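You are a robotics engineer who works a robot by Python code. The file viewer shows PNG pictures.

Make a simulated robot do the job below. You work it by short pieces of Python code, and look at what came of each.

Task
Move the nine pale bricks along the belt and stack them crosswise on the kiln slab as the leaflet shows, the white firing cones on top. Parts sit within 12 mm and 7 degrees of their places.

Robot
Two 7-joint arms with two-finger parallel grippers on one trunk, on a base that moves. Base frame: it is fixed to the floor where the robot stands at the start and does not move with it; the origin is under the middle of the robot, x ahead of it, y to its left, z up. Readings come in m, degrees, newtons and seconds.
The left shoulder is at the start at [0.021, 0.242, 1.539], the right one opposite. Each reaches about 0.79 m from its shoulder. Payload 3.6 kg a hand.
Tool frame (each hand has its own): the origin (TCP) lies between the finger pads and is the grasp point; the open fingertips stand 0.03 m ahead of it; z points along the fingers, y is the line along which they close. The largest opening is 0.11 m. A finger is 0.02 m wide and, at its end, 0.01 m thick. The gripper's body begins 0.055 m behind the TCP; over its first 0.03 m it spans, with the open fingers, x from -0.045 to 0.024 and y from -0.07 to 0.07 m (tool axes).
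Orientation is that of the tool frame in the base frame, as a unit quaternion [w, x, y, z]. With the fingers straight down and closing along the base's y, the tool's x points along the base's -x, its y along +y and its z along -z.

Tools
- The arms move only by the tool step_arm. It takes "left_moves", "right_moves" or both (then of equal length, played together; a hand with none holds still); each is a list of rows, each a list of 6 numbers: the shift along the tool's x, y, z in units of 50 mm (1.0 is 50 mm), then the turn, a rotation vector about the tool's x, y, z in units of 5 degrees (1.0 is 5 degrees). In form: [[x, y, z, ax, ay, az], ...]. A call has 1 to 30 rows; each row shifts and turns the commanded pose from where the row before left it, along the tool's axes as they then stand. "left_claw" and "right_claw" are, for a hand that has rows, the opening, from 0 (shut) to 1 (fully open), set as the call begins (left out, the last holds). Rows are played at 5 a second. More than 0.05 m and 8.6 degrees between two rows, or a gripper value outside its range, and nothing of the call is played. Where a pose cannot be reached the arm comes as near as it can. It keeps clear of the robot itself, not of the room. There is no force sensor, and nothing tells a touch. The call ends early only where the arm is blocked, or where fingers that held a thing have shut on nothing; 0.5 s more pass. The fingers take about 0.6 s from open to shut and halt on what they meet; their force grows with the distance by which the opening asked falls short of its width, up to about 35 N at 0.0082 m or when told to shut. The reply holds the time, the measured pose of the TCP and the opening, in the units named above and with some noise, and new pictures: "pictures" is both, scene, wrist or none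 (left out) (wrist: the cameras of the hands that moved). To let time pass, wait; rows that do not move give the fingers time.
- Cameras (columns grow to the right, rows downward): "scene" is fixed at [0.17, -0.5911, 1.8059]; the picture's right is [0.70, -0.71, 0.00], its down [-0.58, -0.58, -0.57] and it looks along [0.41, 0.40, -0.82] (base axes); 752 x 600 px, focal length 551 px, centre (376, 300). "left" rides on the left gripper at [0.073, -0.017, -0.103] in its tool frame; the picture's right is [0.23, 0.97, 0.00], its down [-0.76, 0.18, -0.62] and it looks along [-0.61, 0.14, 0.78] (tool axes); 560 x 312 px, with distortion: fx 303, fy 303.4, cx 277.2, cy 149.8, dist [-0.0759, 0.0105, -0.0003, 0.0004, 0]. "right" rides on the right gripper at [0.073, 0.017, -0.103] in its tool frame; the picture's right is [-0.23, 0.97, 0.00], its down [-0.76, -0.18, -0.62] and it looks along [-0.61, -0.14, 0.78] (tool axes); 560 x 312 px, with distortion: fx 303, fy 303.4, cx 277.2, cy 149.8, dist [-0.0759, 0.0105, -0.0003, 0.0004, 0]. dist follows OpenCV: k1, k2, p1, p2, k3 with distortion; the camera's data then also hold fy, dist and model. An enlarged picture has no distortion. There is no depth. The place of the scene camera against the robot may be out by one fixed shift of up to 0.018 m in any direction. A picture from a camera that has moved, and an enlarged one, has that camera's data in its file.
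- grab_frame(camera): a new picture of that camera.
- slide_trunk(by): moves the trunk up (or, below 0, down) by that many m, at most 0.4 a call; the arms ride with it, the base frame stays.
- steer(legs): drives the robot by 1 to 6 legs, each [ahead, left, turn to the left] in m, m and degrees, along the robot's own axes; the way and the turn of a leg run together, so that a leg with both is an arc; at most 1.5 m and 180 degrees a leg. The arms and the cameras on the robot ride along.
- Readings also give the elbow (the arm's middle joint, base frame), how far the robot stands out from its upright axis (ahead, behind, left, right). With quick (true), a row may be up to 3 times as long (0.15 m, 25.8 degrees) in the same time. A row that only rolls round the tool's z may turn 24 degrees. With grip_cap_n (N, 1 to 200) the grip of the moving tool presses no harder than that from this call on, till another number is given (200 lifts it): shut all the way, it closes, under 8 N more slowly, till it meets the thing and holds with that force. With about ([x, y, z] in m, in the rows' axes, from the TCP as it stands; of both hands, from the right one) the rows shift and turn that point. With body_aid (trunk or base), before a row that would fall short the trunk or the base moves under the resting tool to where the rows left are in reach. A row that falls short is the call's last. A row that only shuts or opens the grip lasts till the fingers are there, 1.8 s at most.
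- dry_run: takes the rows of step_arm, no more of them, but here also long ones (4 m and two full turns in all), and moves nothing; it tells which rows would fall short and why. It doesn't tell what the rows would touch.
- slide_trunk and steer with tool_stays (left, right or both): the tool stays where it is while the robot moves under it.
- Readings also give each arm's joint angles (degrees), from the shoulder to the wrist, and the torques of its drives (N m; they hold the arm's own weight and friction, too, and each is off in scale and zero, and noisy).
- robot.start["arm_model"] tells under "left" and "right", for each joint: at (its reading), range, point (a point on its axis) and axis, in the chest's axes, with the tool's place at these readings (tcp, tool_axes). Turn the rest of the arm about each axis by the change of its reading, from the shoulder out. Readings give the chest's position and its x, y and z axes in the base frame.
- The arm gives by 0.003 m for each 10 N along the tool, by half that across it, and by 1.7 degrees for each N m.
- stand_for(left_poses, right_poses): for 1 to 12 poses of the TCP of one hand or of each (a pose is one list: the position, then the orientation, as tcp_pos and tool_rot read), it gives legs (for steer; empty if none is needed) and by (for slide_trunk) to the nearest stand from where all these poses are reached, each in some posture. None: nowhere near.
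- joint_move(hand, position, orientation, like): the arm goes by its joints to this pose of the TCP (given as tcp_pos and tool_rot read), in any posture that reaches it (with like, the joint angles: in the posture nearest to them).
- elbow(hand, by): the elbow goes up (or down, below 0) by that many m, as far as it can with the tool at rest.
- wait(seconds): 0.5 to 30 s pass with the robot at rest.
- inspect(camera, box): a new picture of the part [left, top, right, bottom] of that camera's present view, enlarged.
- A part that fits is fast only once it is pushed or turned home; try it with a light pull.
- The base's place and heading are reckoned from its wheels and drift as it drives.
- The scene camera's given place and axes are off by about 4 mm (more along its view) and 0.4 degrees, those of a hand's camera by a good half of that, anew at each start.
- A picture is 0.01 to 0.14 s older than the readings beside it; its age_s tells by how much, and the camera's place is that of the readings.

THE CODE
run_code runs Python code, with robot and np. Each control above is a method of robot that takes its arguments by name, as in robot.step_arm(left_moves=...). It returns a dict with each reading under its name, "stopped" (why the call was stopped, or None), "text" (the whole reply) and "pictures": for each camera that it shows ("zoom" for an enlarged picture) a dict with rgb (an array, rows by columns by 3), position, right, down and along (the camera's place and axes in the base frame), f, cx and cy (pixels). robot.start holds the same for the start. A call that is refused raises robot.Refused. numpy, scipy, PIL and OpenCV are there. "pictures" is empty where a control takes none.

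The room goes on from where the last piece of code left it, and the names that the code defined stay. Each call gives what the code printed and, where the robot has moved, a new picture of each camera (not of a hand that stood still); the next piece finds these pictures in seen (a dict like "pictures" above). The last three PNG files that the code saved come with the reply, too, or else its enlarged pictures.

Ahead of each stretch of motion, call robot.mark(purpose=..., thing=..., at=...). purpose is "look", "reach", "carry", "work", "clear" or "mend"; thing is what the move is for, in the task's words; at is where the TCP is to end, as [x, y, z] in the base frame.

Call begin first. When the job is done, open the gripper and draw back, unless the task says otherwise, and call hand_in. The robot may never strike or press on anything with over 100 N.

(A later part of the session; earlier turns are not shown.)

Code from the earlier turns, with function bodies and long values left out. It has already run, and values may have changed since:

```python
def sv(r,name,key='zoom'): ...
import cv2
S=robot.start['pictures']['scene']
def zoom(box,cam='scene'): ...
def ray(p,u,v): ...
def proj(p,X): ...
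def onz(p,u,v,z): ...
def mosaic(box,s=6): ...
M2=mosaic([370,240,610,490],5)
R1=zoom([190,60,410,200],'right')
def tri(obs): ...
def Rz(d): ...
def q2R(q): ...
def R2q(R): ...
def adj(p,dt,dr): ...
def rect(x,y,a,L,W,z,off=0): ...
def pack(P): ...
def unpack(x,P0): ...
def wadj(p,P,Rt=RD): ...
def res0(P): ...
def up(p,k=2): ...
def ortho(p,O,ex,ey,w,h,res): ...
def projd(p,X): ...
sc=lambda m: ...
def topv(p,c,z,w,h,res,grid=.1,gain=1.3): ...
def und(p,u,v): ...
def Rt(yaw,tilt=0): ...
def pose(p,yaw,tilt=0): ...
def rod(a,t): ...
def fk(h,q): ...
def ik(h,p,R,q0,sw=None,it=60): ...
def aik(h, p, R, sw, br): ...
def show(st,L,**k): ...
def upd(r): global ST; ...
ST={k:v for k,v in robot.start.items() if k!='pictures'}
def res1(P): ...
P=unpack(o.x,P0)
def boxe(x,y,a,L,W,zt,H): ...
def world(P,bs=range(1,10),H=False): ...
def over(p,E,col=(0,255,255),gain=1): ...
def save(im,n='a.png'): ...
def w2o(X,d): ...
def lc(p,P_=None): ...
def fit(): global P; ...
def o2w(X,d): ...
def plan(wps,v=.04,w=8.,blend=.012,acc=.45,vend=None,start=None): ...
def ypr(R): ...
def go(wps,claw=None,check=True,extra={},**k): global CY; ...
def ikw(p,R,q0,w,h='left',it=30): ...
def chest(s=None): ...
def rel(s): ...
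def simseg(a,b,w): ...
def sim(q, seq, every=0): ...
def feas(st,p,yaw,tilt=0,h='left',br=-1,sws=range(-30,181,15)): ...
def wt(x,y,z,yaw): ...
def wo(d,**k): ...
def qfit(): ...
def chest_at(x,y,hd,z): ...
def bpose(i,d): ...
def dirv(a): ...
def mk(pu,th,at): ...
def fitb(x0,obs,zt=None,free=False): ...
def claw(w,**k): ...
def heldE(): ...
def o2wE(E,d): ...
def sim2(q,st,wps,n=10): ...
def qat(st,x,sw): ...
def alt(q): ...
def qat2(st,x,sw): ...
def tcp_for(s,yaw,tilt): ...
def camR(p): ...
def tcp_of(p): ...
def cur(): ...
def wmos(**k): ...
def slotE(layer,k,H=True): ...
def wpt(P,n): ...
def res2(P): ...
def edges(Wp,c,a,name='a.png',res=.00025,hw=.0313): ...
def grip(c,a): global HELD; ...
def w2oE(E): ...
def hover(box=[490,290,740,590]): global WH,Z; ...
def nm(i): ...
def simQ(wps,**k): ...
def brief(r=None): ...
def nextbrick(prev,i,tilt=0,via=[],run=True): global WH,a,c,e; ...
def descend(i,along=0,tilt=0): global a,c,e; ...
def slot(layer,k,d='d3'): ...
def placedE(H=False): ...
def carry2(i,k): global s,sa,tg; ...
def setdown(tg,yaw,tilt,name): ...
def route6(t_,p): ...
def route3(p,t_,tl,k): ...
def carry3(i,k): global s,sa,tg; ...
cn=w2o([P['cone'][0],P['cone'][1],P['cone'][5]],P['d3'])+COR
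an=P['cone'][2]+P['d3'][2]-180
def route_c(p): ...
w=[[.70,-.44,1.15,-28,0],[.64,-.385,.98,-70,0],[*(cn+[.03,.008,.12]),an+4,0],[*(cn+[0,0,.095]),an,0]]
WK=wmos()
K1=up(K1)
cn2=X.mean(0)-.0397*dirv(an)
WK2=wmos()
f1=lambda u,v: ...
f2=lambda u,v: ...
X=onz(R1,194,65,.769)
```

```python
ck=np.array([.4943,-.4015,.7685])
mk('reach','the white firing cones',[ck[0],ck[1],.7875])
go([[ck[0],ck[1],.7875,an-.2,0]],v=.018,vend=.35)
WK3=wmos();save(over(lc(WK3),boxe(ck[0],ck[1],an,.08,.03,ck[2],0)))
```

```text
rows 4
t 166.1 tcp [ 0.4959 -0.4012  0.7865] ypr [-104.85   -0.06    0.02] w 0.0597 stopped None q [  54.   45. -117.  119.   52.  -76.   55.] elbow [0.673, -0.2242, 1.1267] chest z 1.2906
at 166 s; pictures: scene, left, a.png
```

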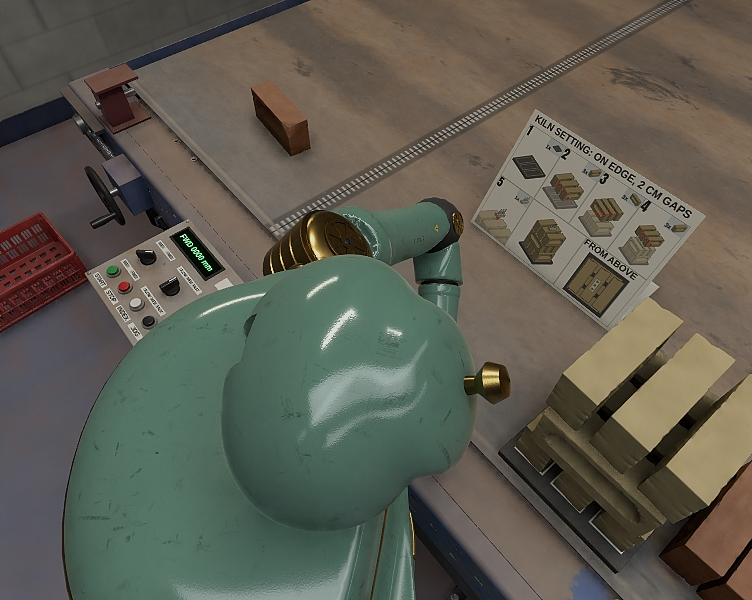

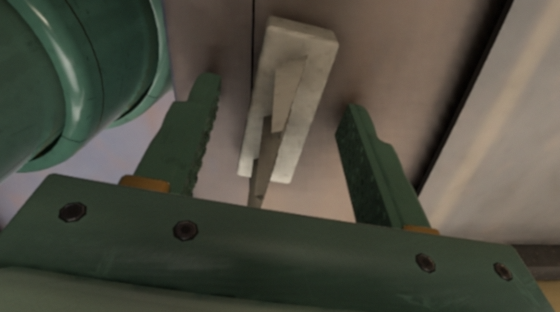

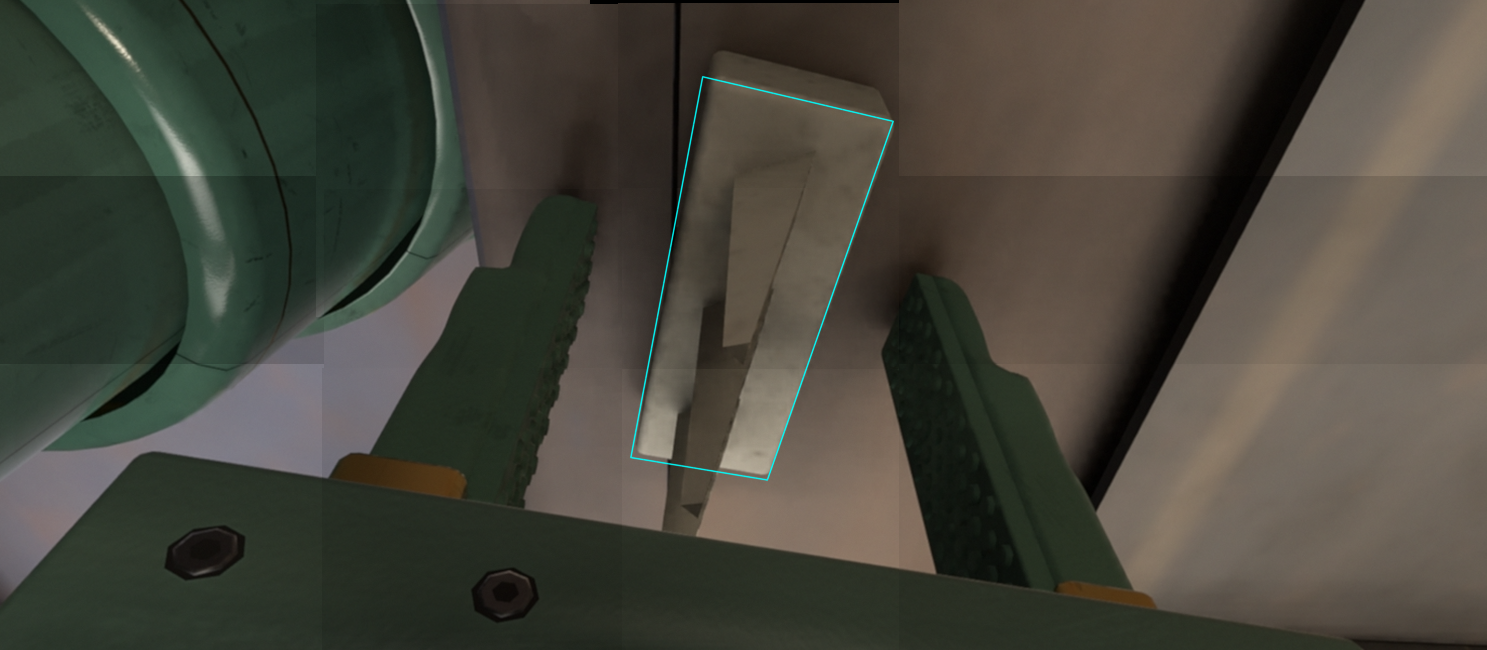

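```python
claw(0,grip_cap_n=10);assert .026<ST['left_width']<.033
st_,sa=slot(3,1);tk=np.array([st_[0]-.003,st_[1]-.0018,1.123])
p,R=cur()
w=[[*(p+[0,0,.02]),an,0],[*(p+[.02,.003,.06]),an+3,0],[.66,-.385,.98,-65,0],[.715,-.44,1.16,-25,0],[.714,-.56,1.16,sa,0],[tk[0],tk[1],1.148,sa,0]]
q,m,ez=simQ(w,v=.045,w=8.5);assert m>5
mk('carry','the white firing cones',tk)
go(w,v=.045,w=8.5,vend=.35)
p,R=cur();hk=p+R@[0,0,.0197]
WH=wmos();save(over(lc(WH),boxe(hk[0],hk[1],sa,.08,.03,hk[2],0)+w2oE(placedE())))
Z=mosaic([580,300,750,470],6);wk=o2w(st_,P['d3']);hw_=o2w(hk,P['d3'])
save(over(dict(sc(Z),rgb=over(sc(Z),boxe(wk[0],wk[1],-5.9,.08,.03,1.088,0),(255,0,0),gain=1.3)),boxe(hw_[0],hw_[1],-5.9,.08,.03,hw_[2],.015)),'b.png');print(p-tk)
```

```text
t 168.6 tcp [ 0.4957 -0.401   0.7863] ypr [-104.85   -0.      0.05] w 0.0297 stopped None q [  53.   45. -117.  119.   52.  -76.   55.] elbow [0.673, -0.2242, 1.1267] chest z 1.2907
18 rows; end [ 106.   29. -100.   82.  135. -106.  122.] margin 10 elbow z 1.130 D 0.492 dq 9
rows 18
t 172.5 tcp [ 0.7095 -0.6481  1.1486] ypr [-5.2  -0.15  0.17] w 0.0296 stopped None q [ 107.   28. -101.   82.  135. -106.  122.] elbow [0.6983, -0.363, 1.3481] chest z 1.2904
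[ 0.0001 -0.0012  0.0256]
at 173 s; pictures: scene, left, a.png, b.png
```

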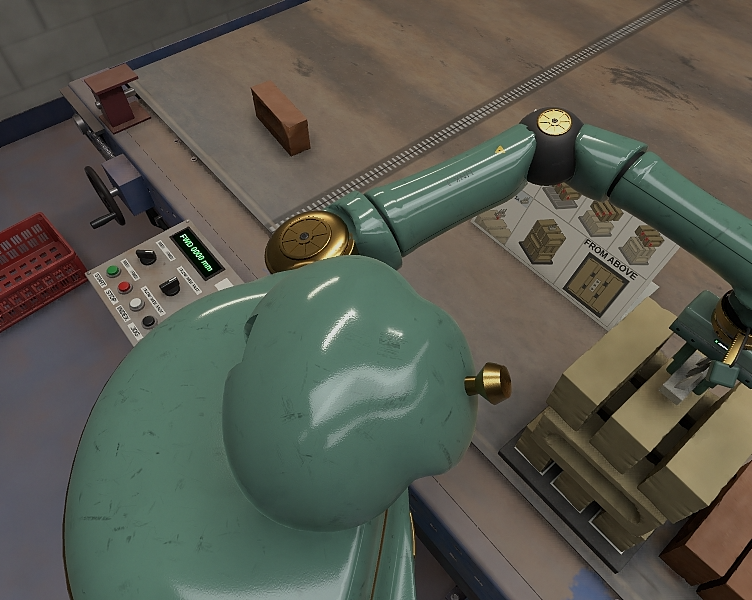

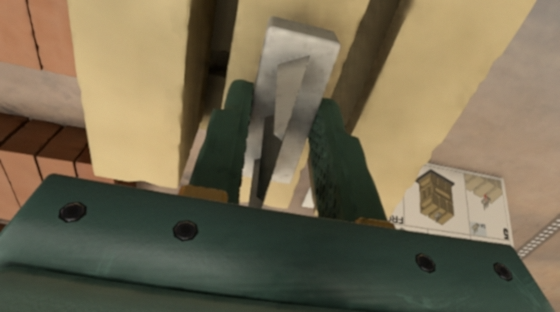

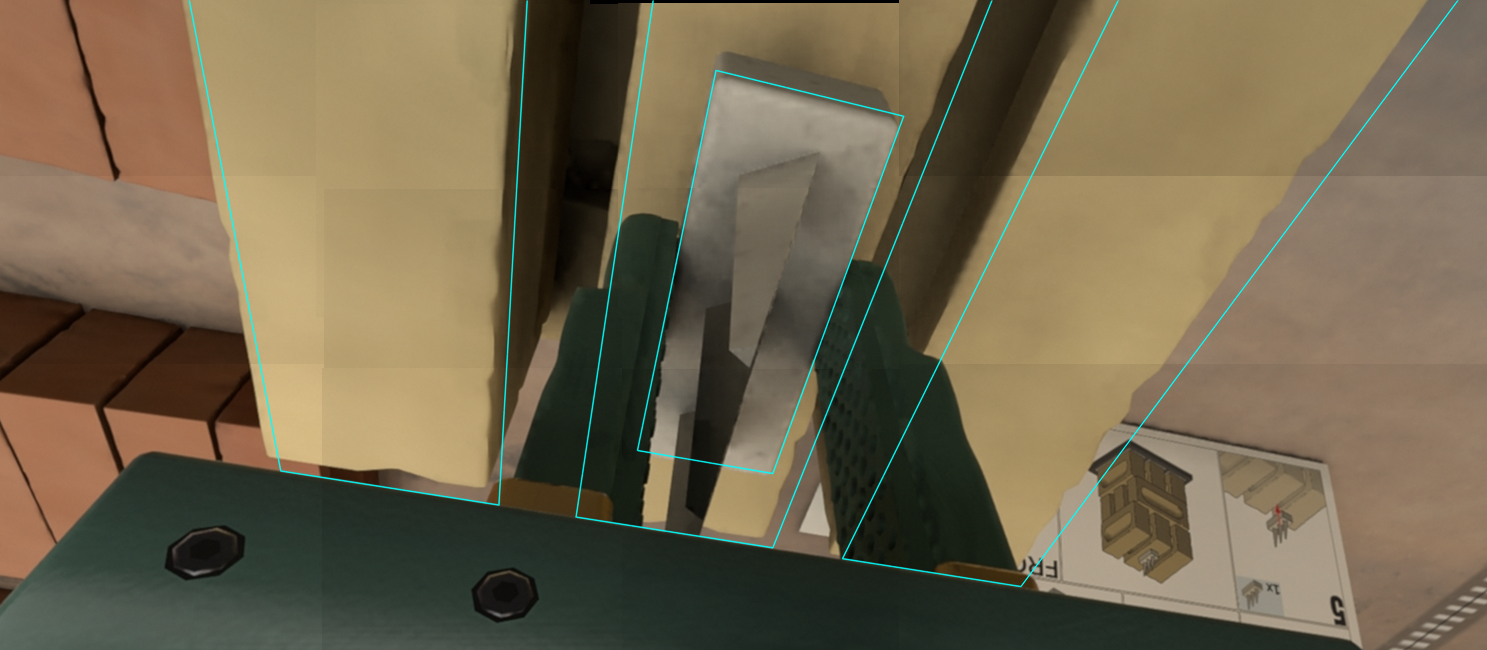

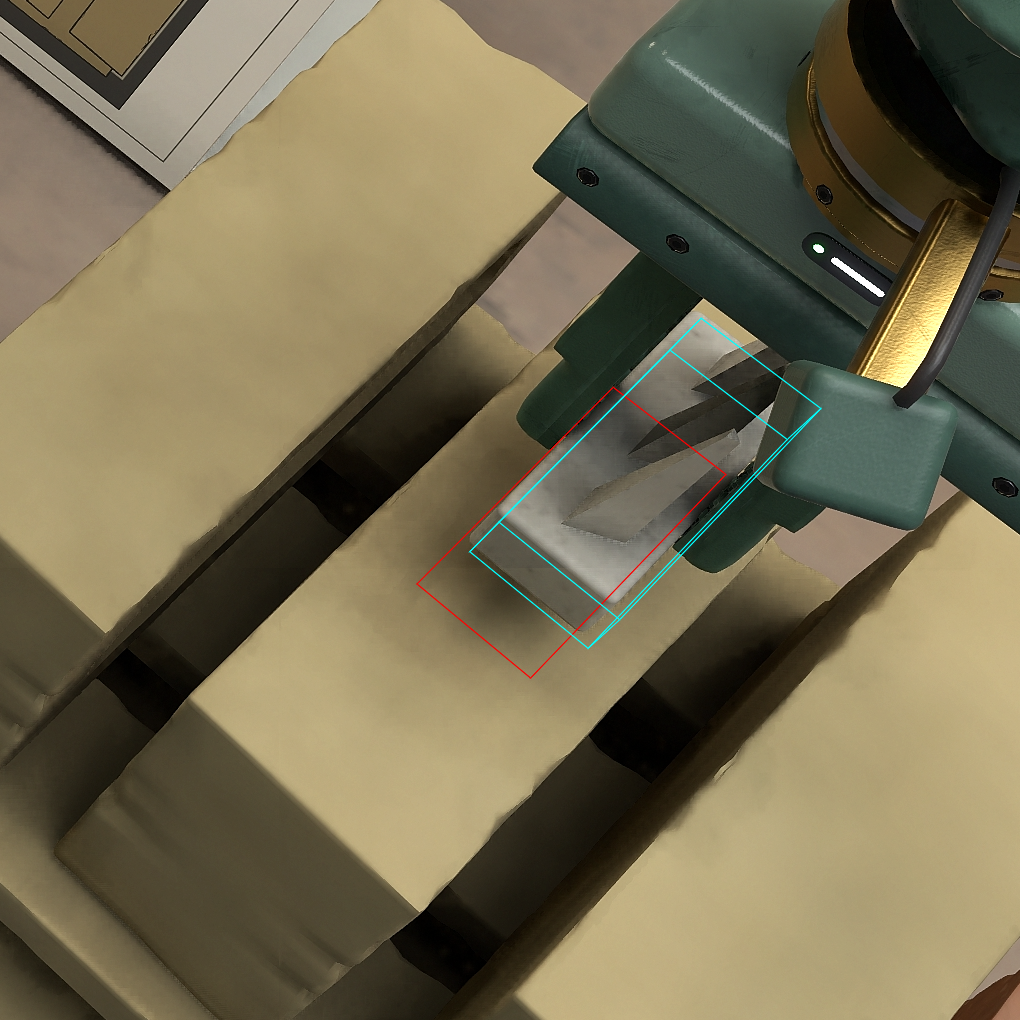

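```python
mk('carry','the white firing cones',tk);print(ST['left_joint torques'])
go([[tk[0],tk[1]-.001,1.1215,sa,0]],v=.012,vend=.25);print(ST['left_joint torques'])
Z=mosaic([630,335,730,425],10);save(over(sc(Z),boxe(wk[0],wk[1],-5.9,.08,.03,1.088,0),(255,0,0),gain=1.5),'b.png')
WH=wmos();save(WH['rgb'])
```

```text
[15.78, 1.55, 7.7, -1.66, -0.06, 0.12, -0.14]
rows 6
t 173.9 tcp [ 0.7082 -0.6475  1.1247] ypr [-5.17  0.2  -0.24] w 0.0296 stopped None q [ 104.   29. -101.   83.  131. -102.  121.] elbow [0.7031, -0.3601, 1.3359] chest z 1.2905
[13.85, 0.48, 6.35, -1.74, 0.04, 0.12, -0.14]
at 174 s; pictures: scene, left, b.png, a.png
```

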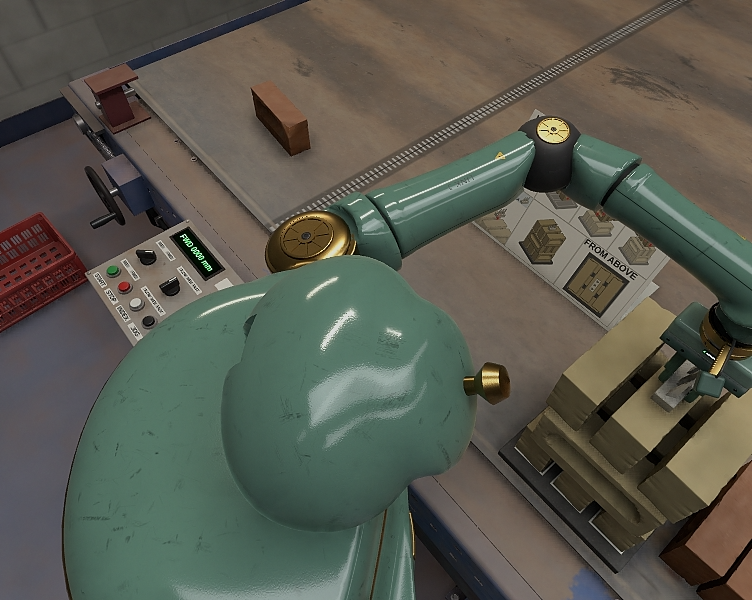

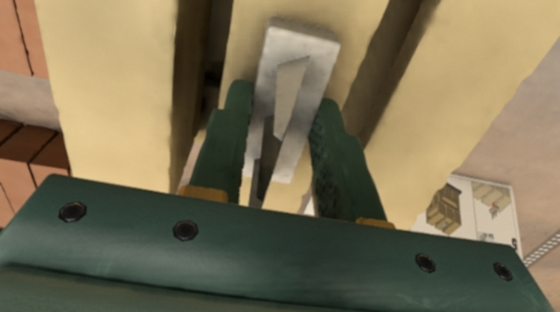

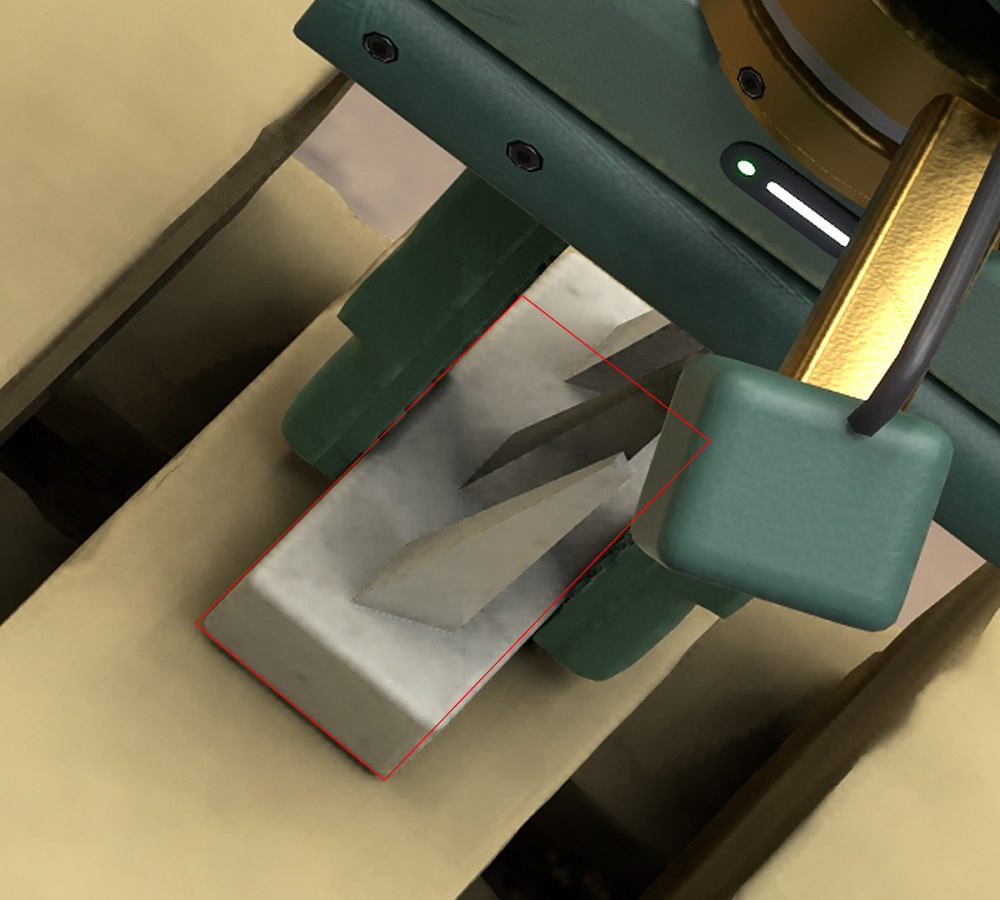

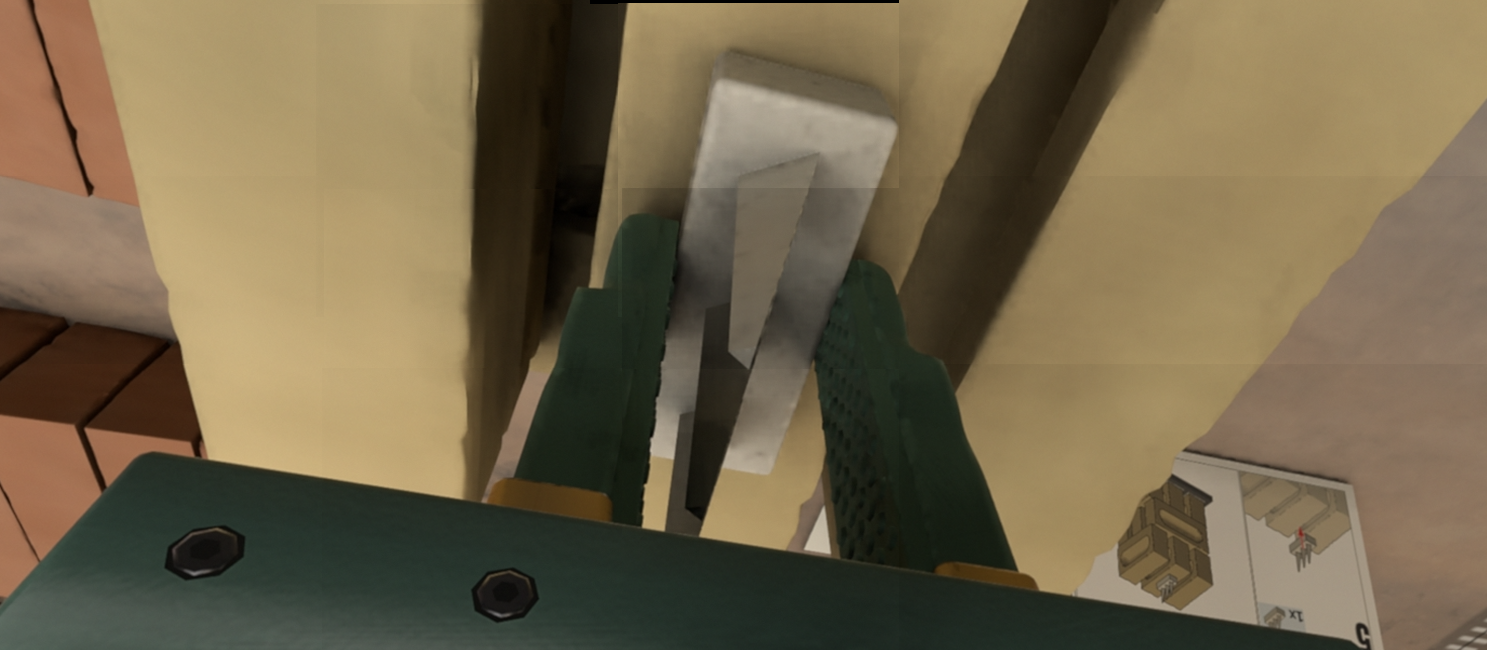

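```python
p,R=cur();w=[[*(p+[0,0,.09]),sa,0],[p[0]+.01,p[1]+.07,1.22,sa,0],[.76,-.37,1.19,sa,0]]
q,m,ez=simQ(w,v=.035);assert m>3
mk('clear','the white firing cones',w[-1])
r=upd(robot.step_arm(left_moves=[[0,0,-.03,0,0,0]],left_claw=.6));brief(r)
assert ST['left_width']>.045
go(w,v=.035,claw=.11)
def allE(): return sum([slotE(3,k,0) for k in range(3)],[])+boxe(wk[0],wk[1],-5.9,.08,.03,1.103,0)+world(P,bs=[])[:12]
Z=mosaic([490,280,750,590],4);save(np.clip(Z['rgb']*1.35,0,255).astype(np.uint8),'a.png');save(over(sc(Z),allE(),gain=1.3),'b.png')
N=robot.grab_frame(camera='scene')['pictures']['scene'];save(np.hstack([cv2.absdiff(N['rgb'],S['rgb']),zoom([80,210,280,380])['rgb']]),'c.png')
```

```text
13 rows; end [ 121.   77. -104.  113.  143. -124.  115.] margin 19 elbow z 1.327 D 0.498 dq 6
t 174.7 tcp [ 0.7088 -0.6478  1.1225] ypr [-5.13  0.17 -0.09] w 0.0659 stopped None q [ 104.   29. -101.   83.  131. -102.  121.] elbow [0.7031, -0.3601, 1.3359] chest z 1.2904
rows 13
t 177.8 tcp [ 0.761  -0.3697  1.1901] ypr [-5.26  0.13 -0.19] w 0.1097 stopped None q [ 122.   78. -104.  113.  143. -123.  115.] elbow [0.6728, -0.0992, 1.3265] chest z 1.2904
at 178 s; pictures: scene, left, a.png, b.png, c.png
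```

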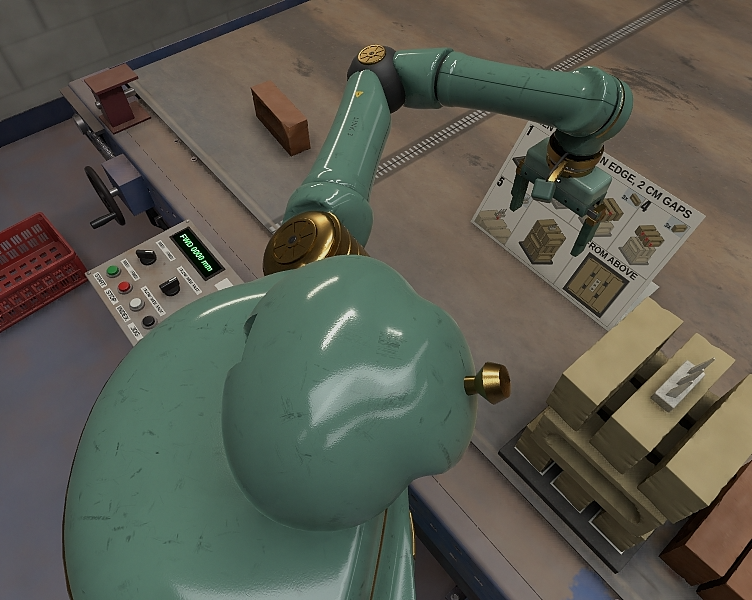

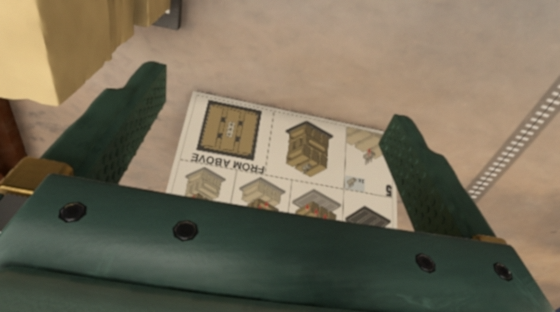

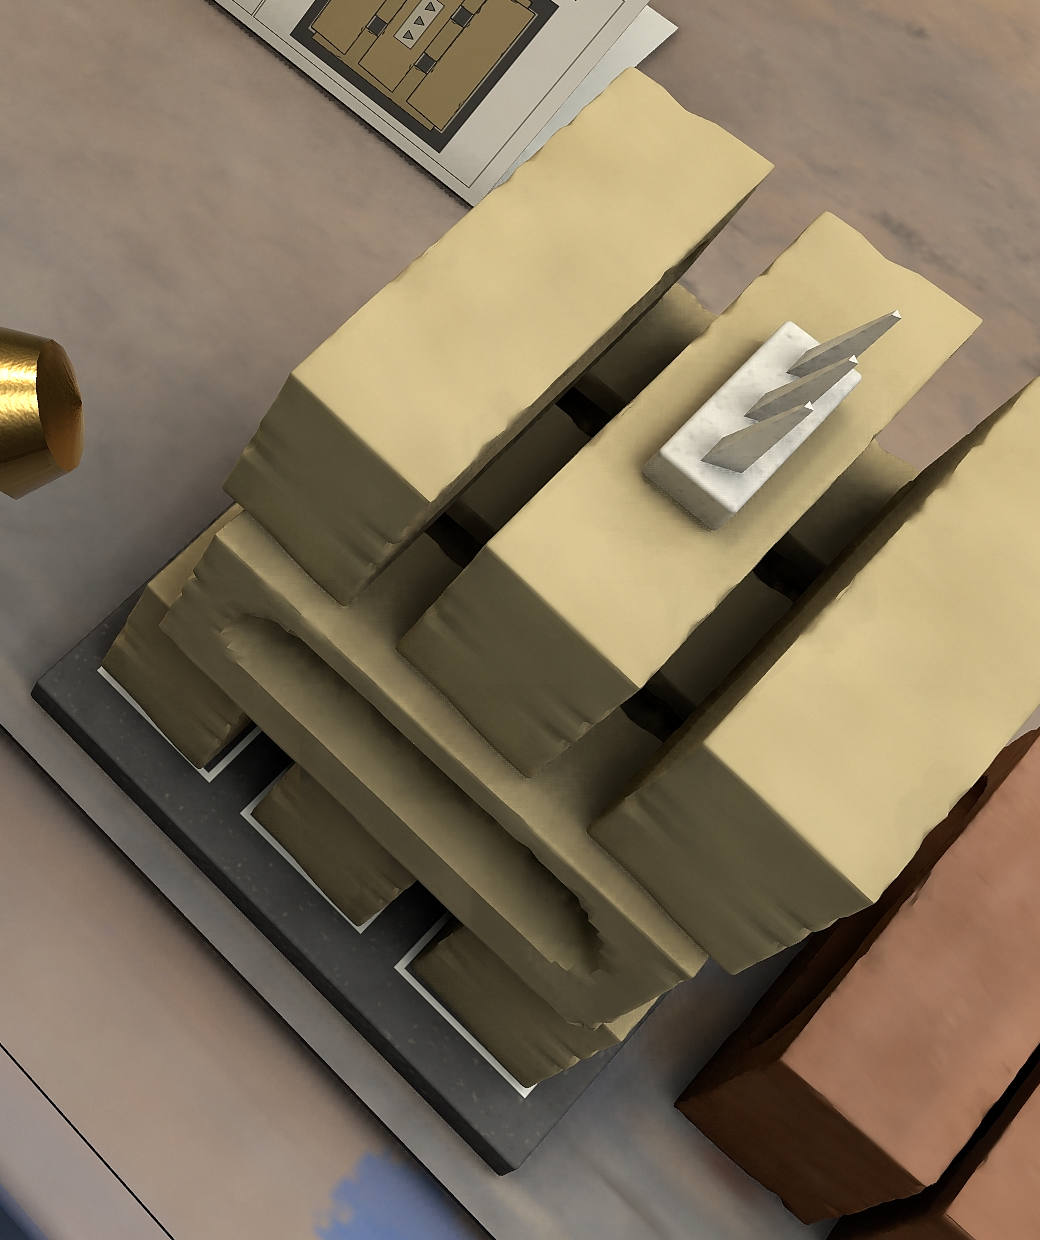

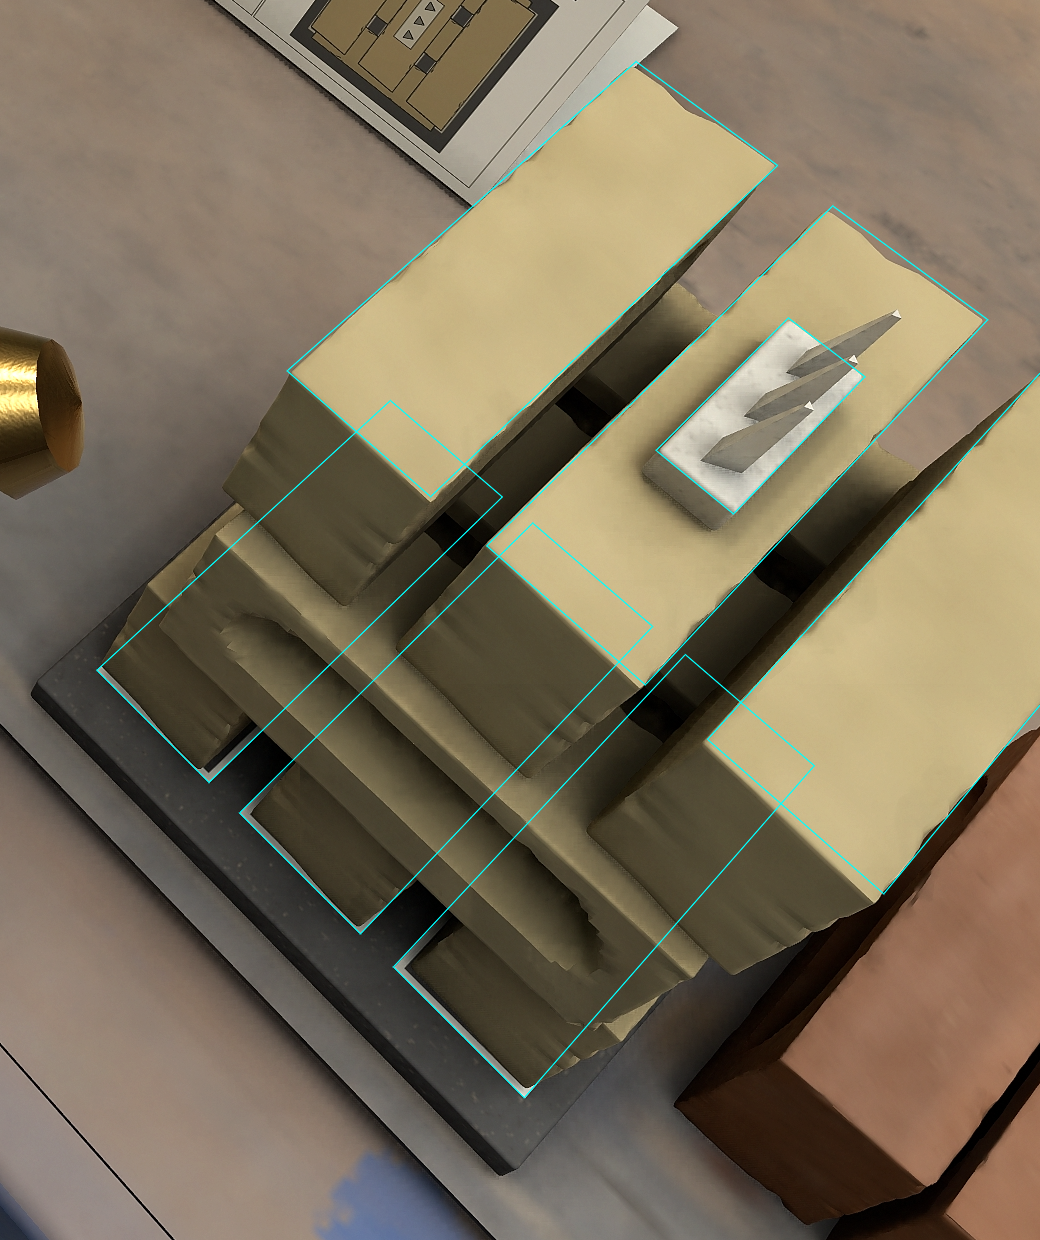

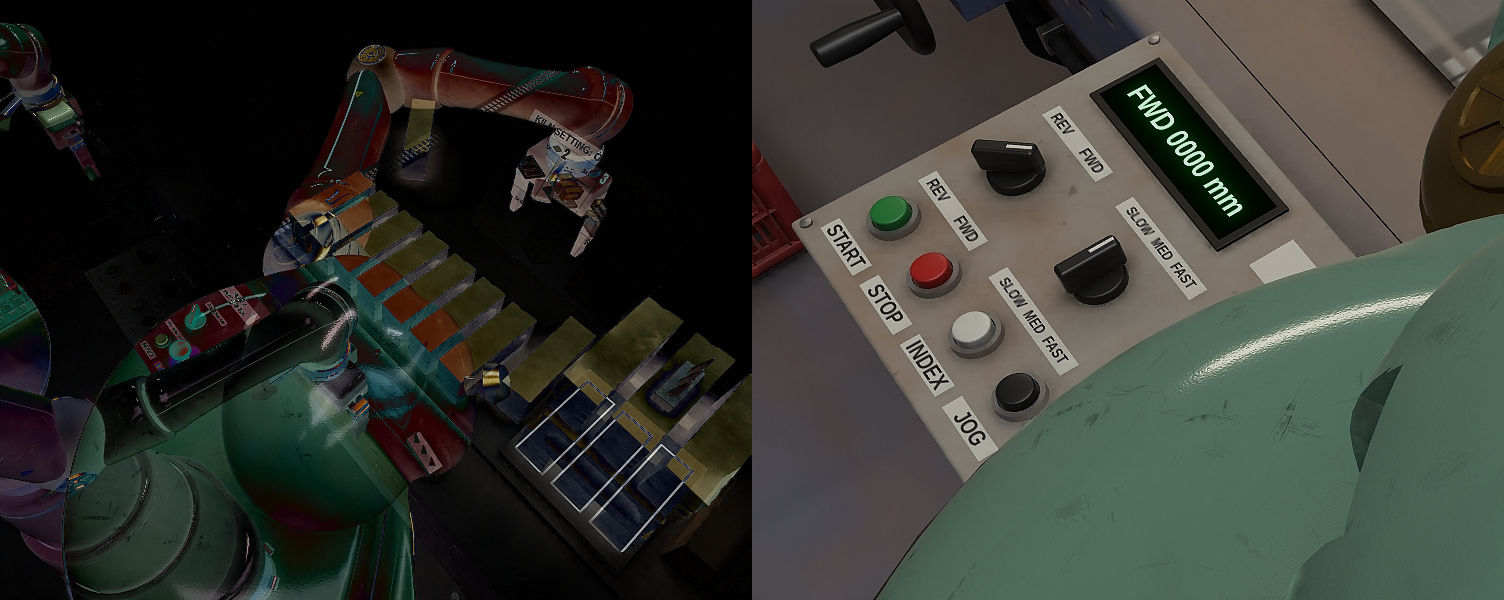

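Request:
hand_in()

```text
Handed in.
```

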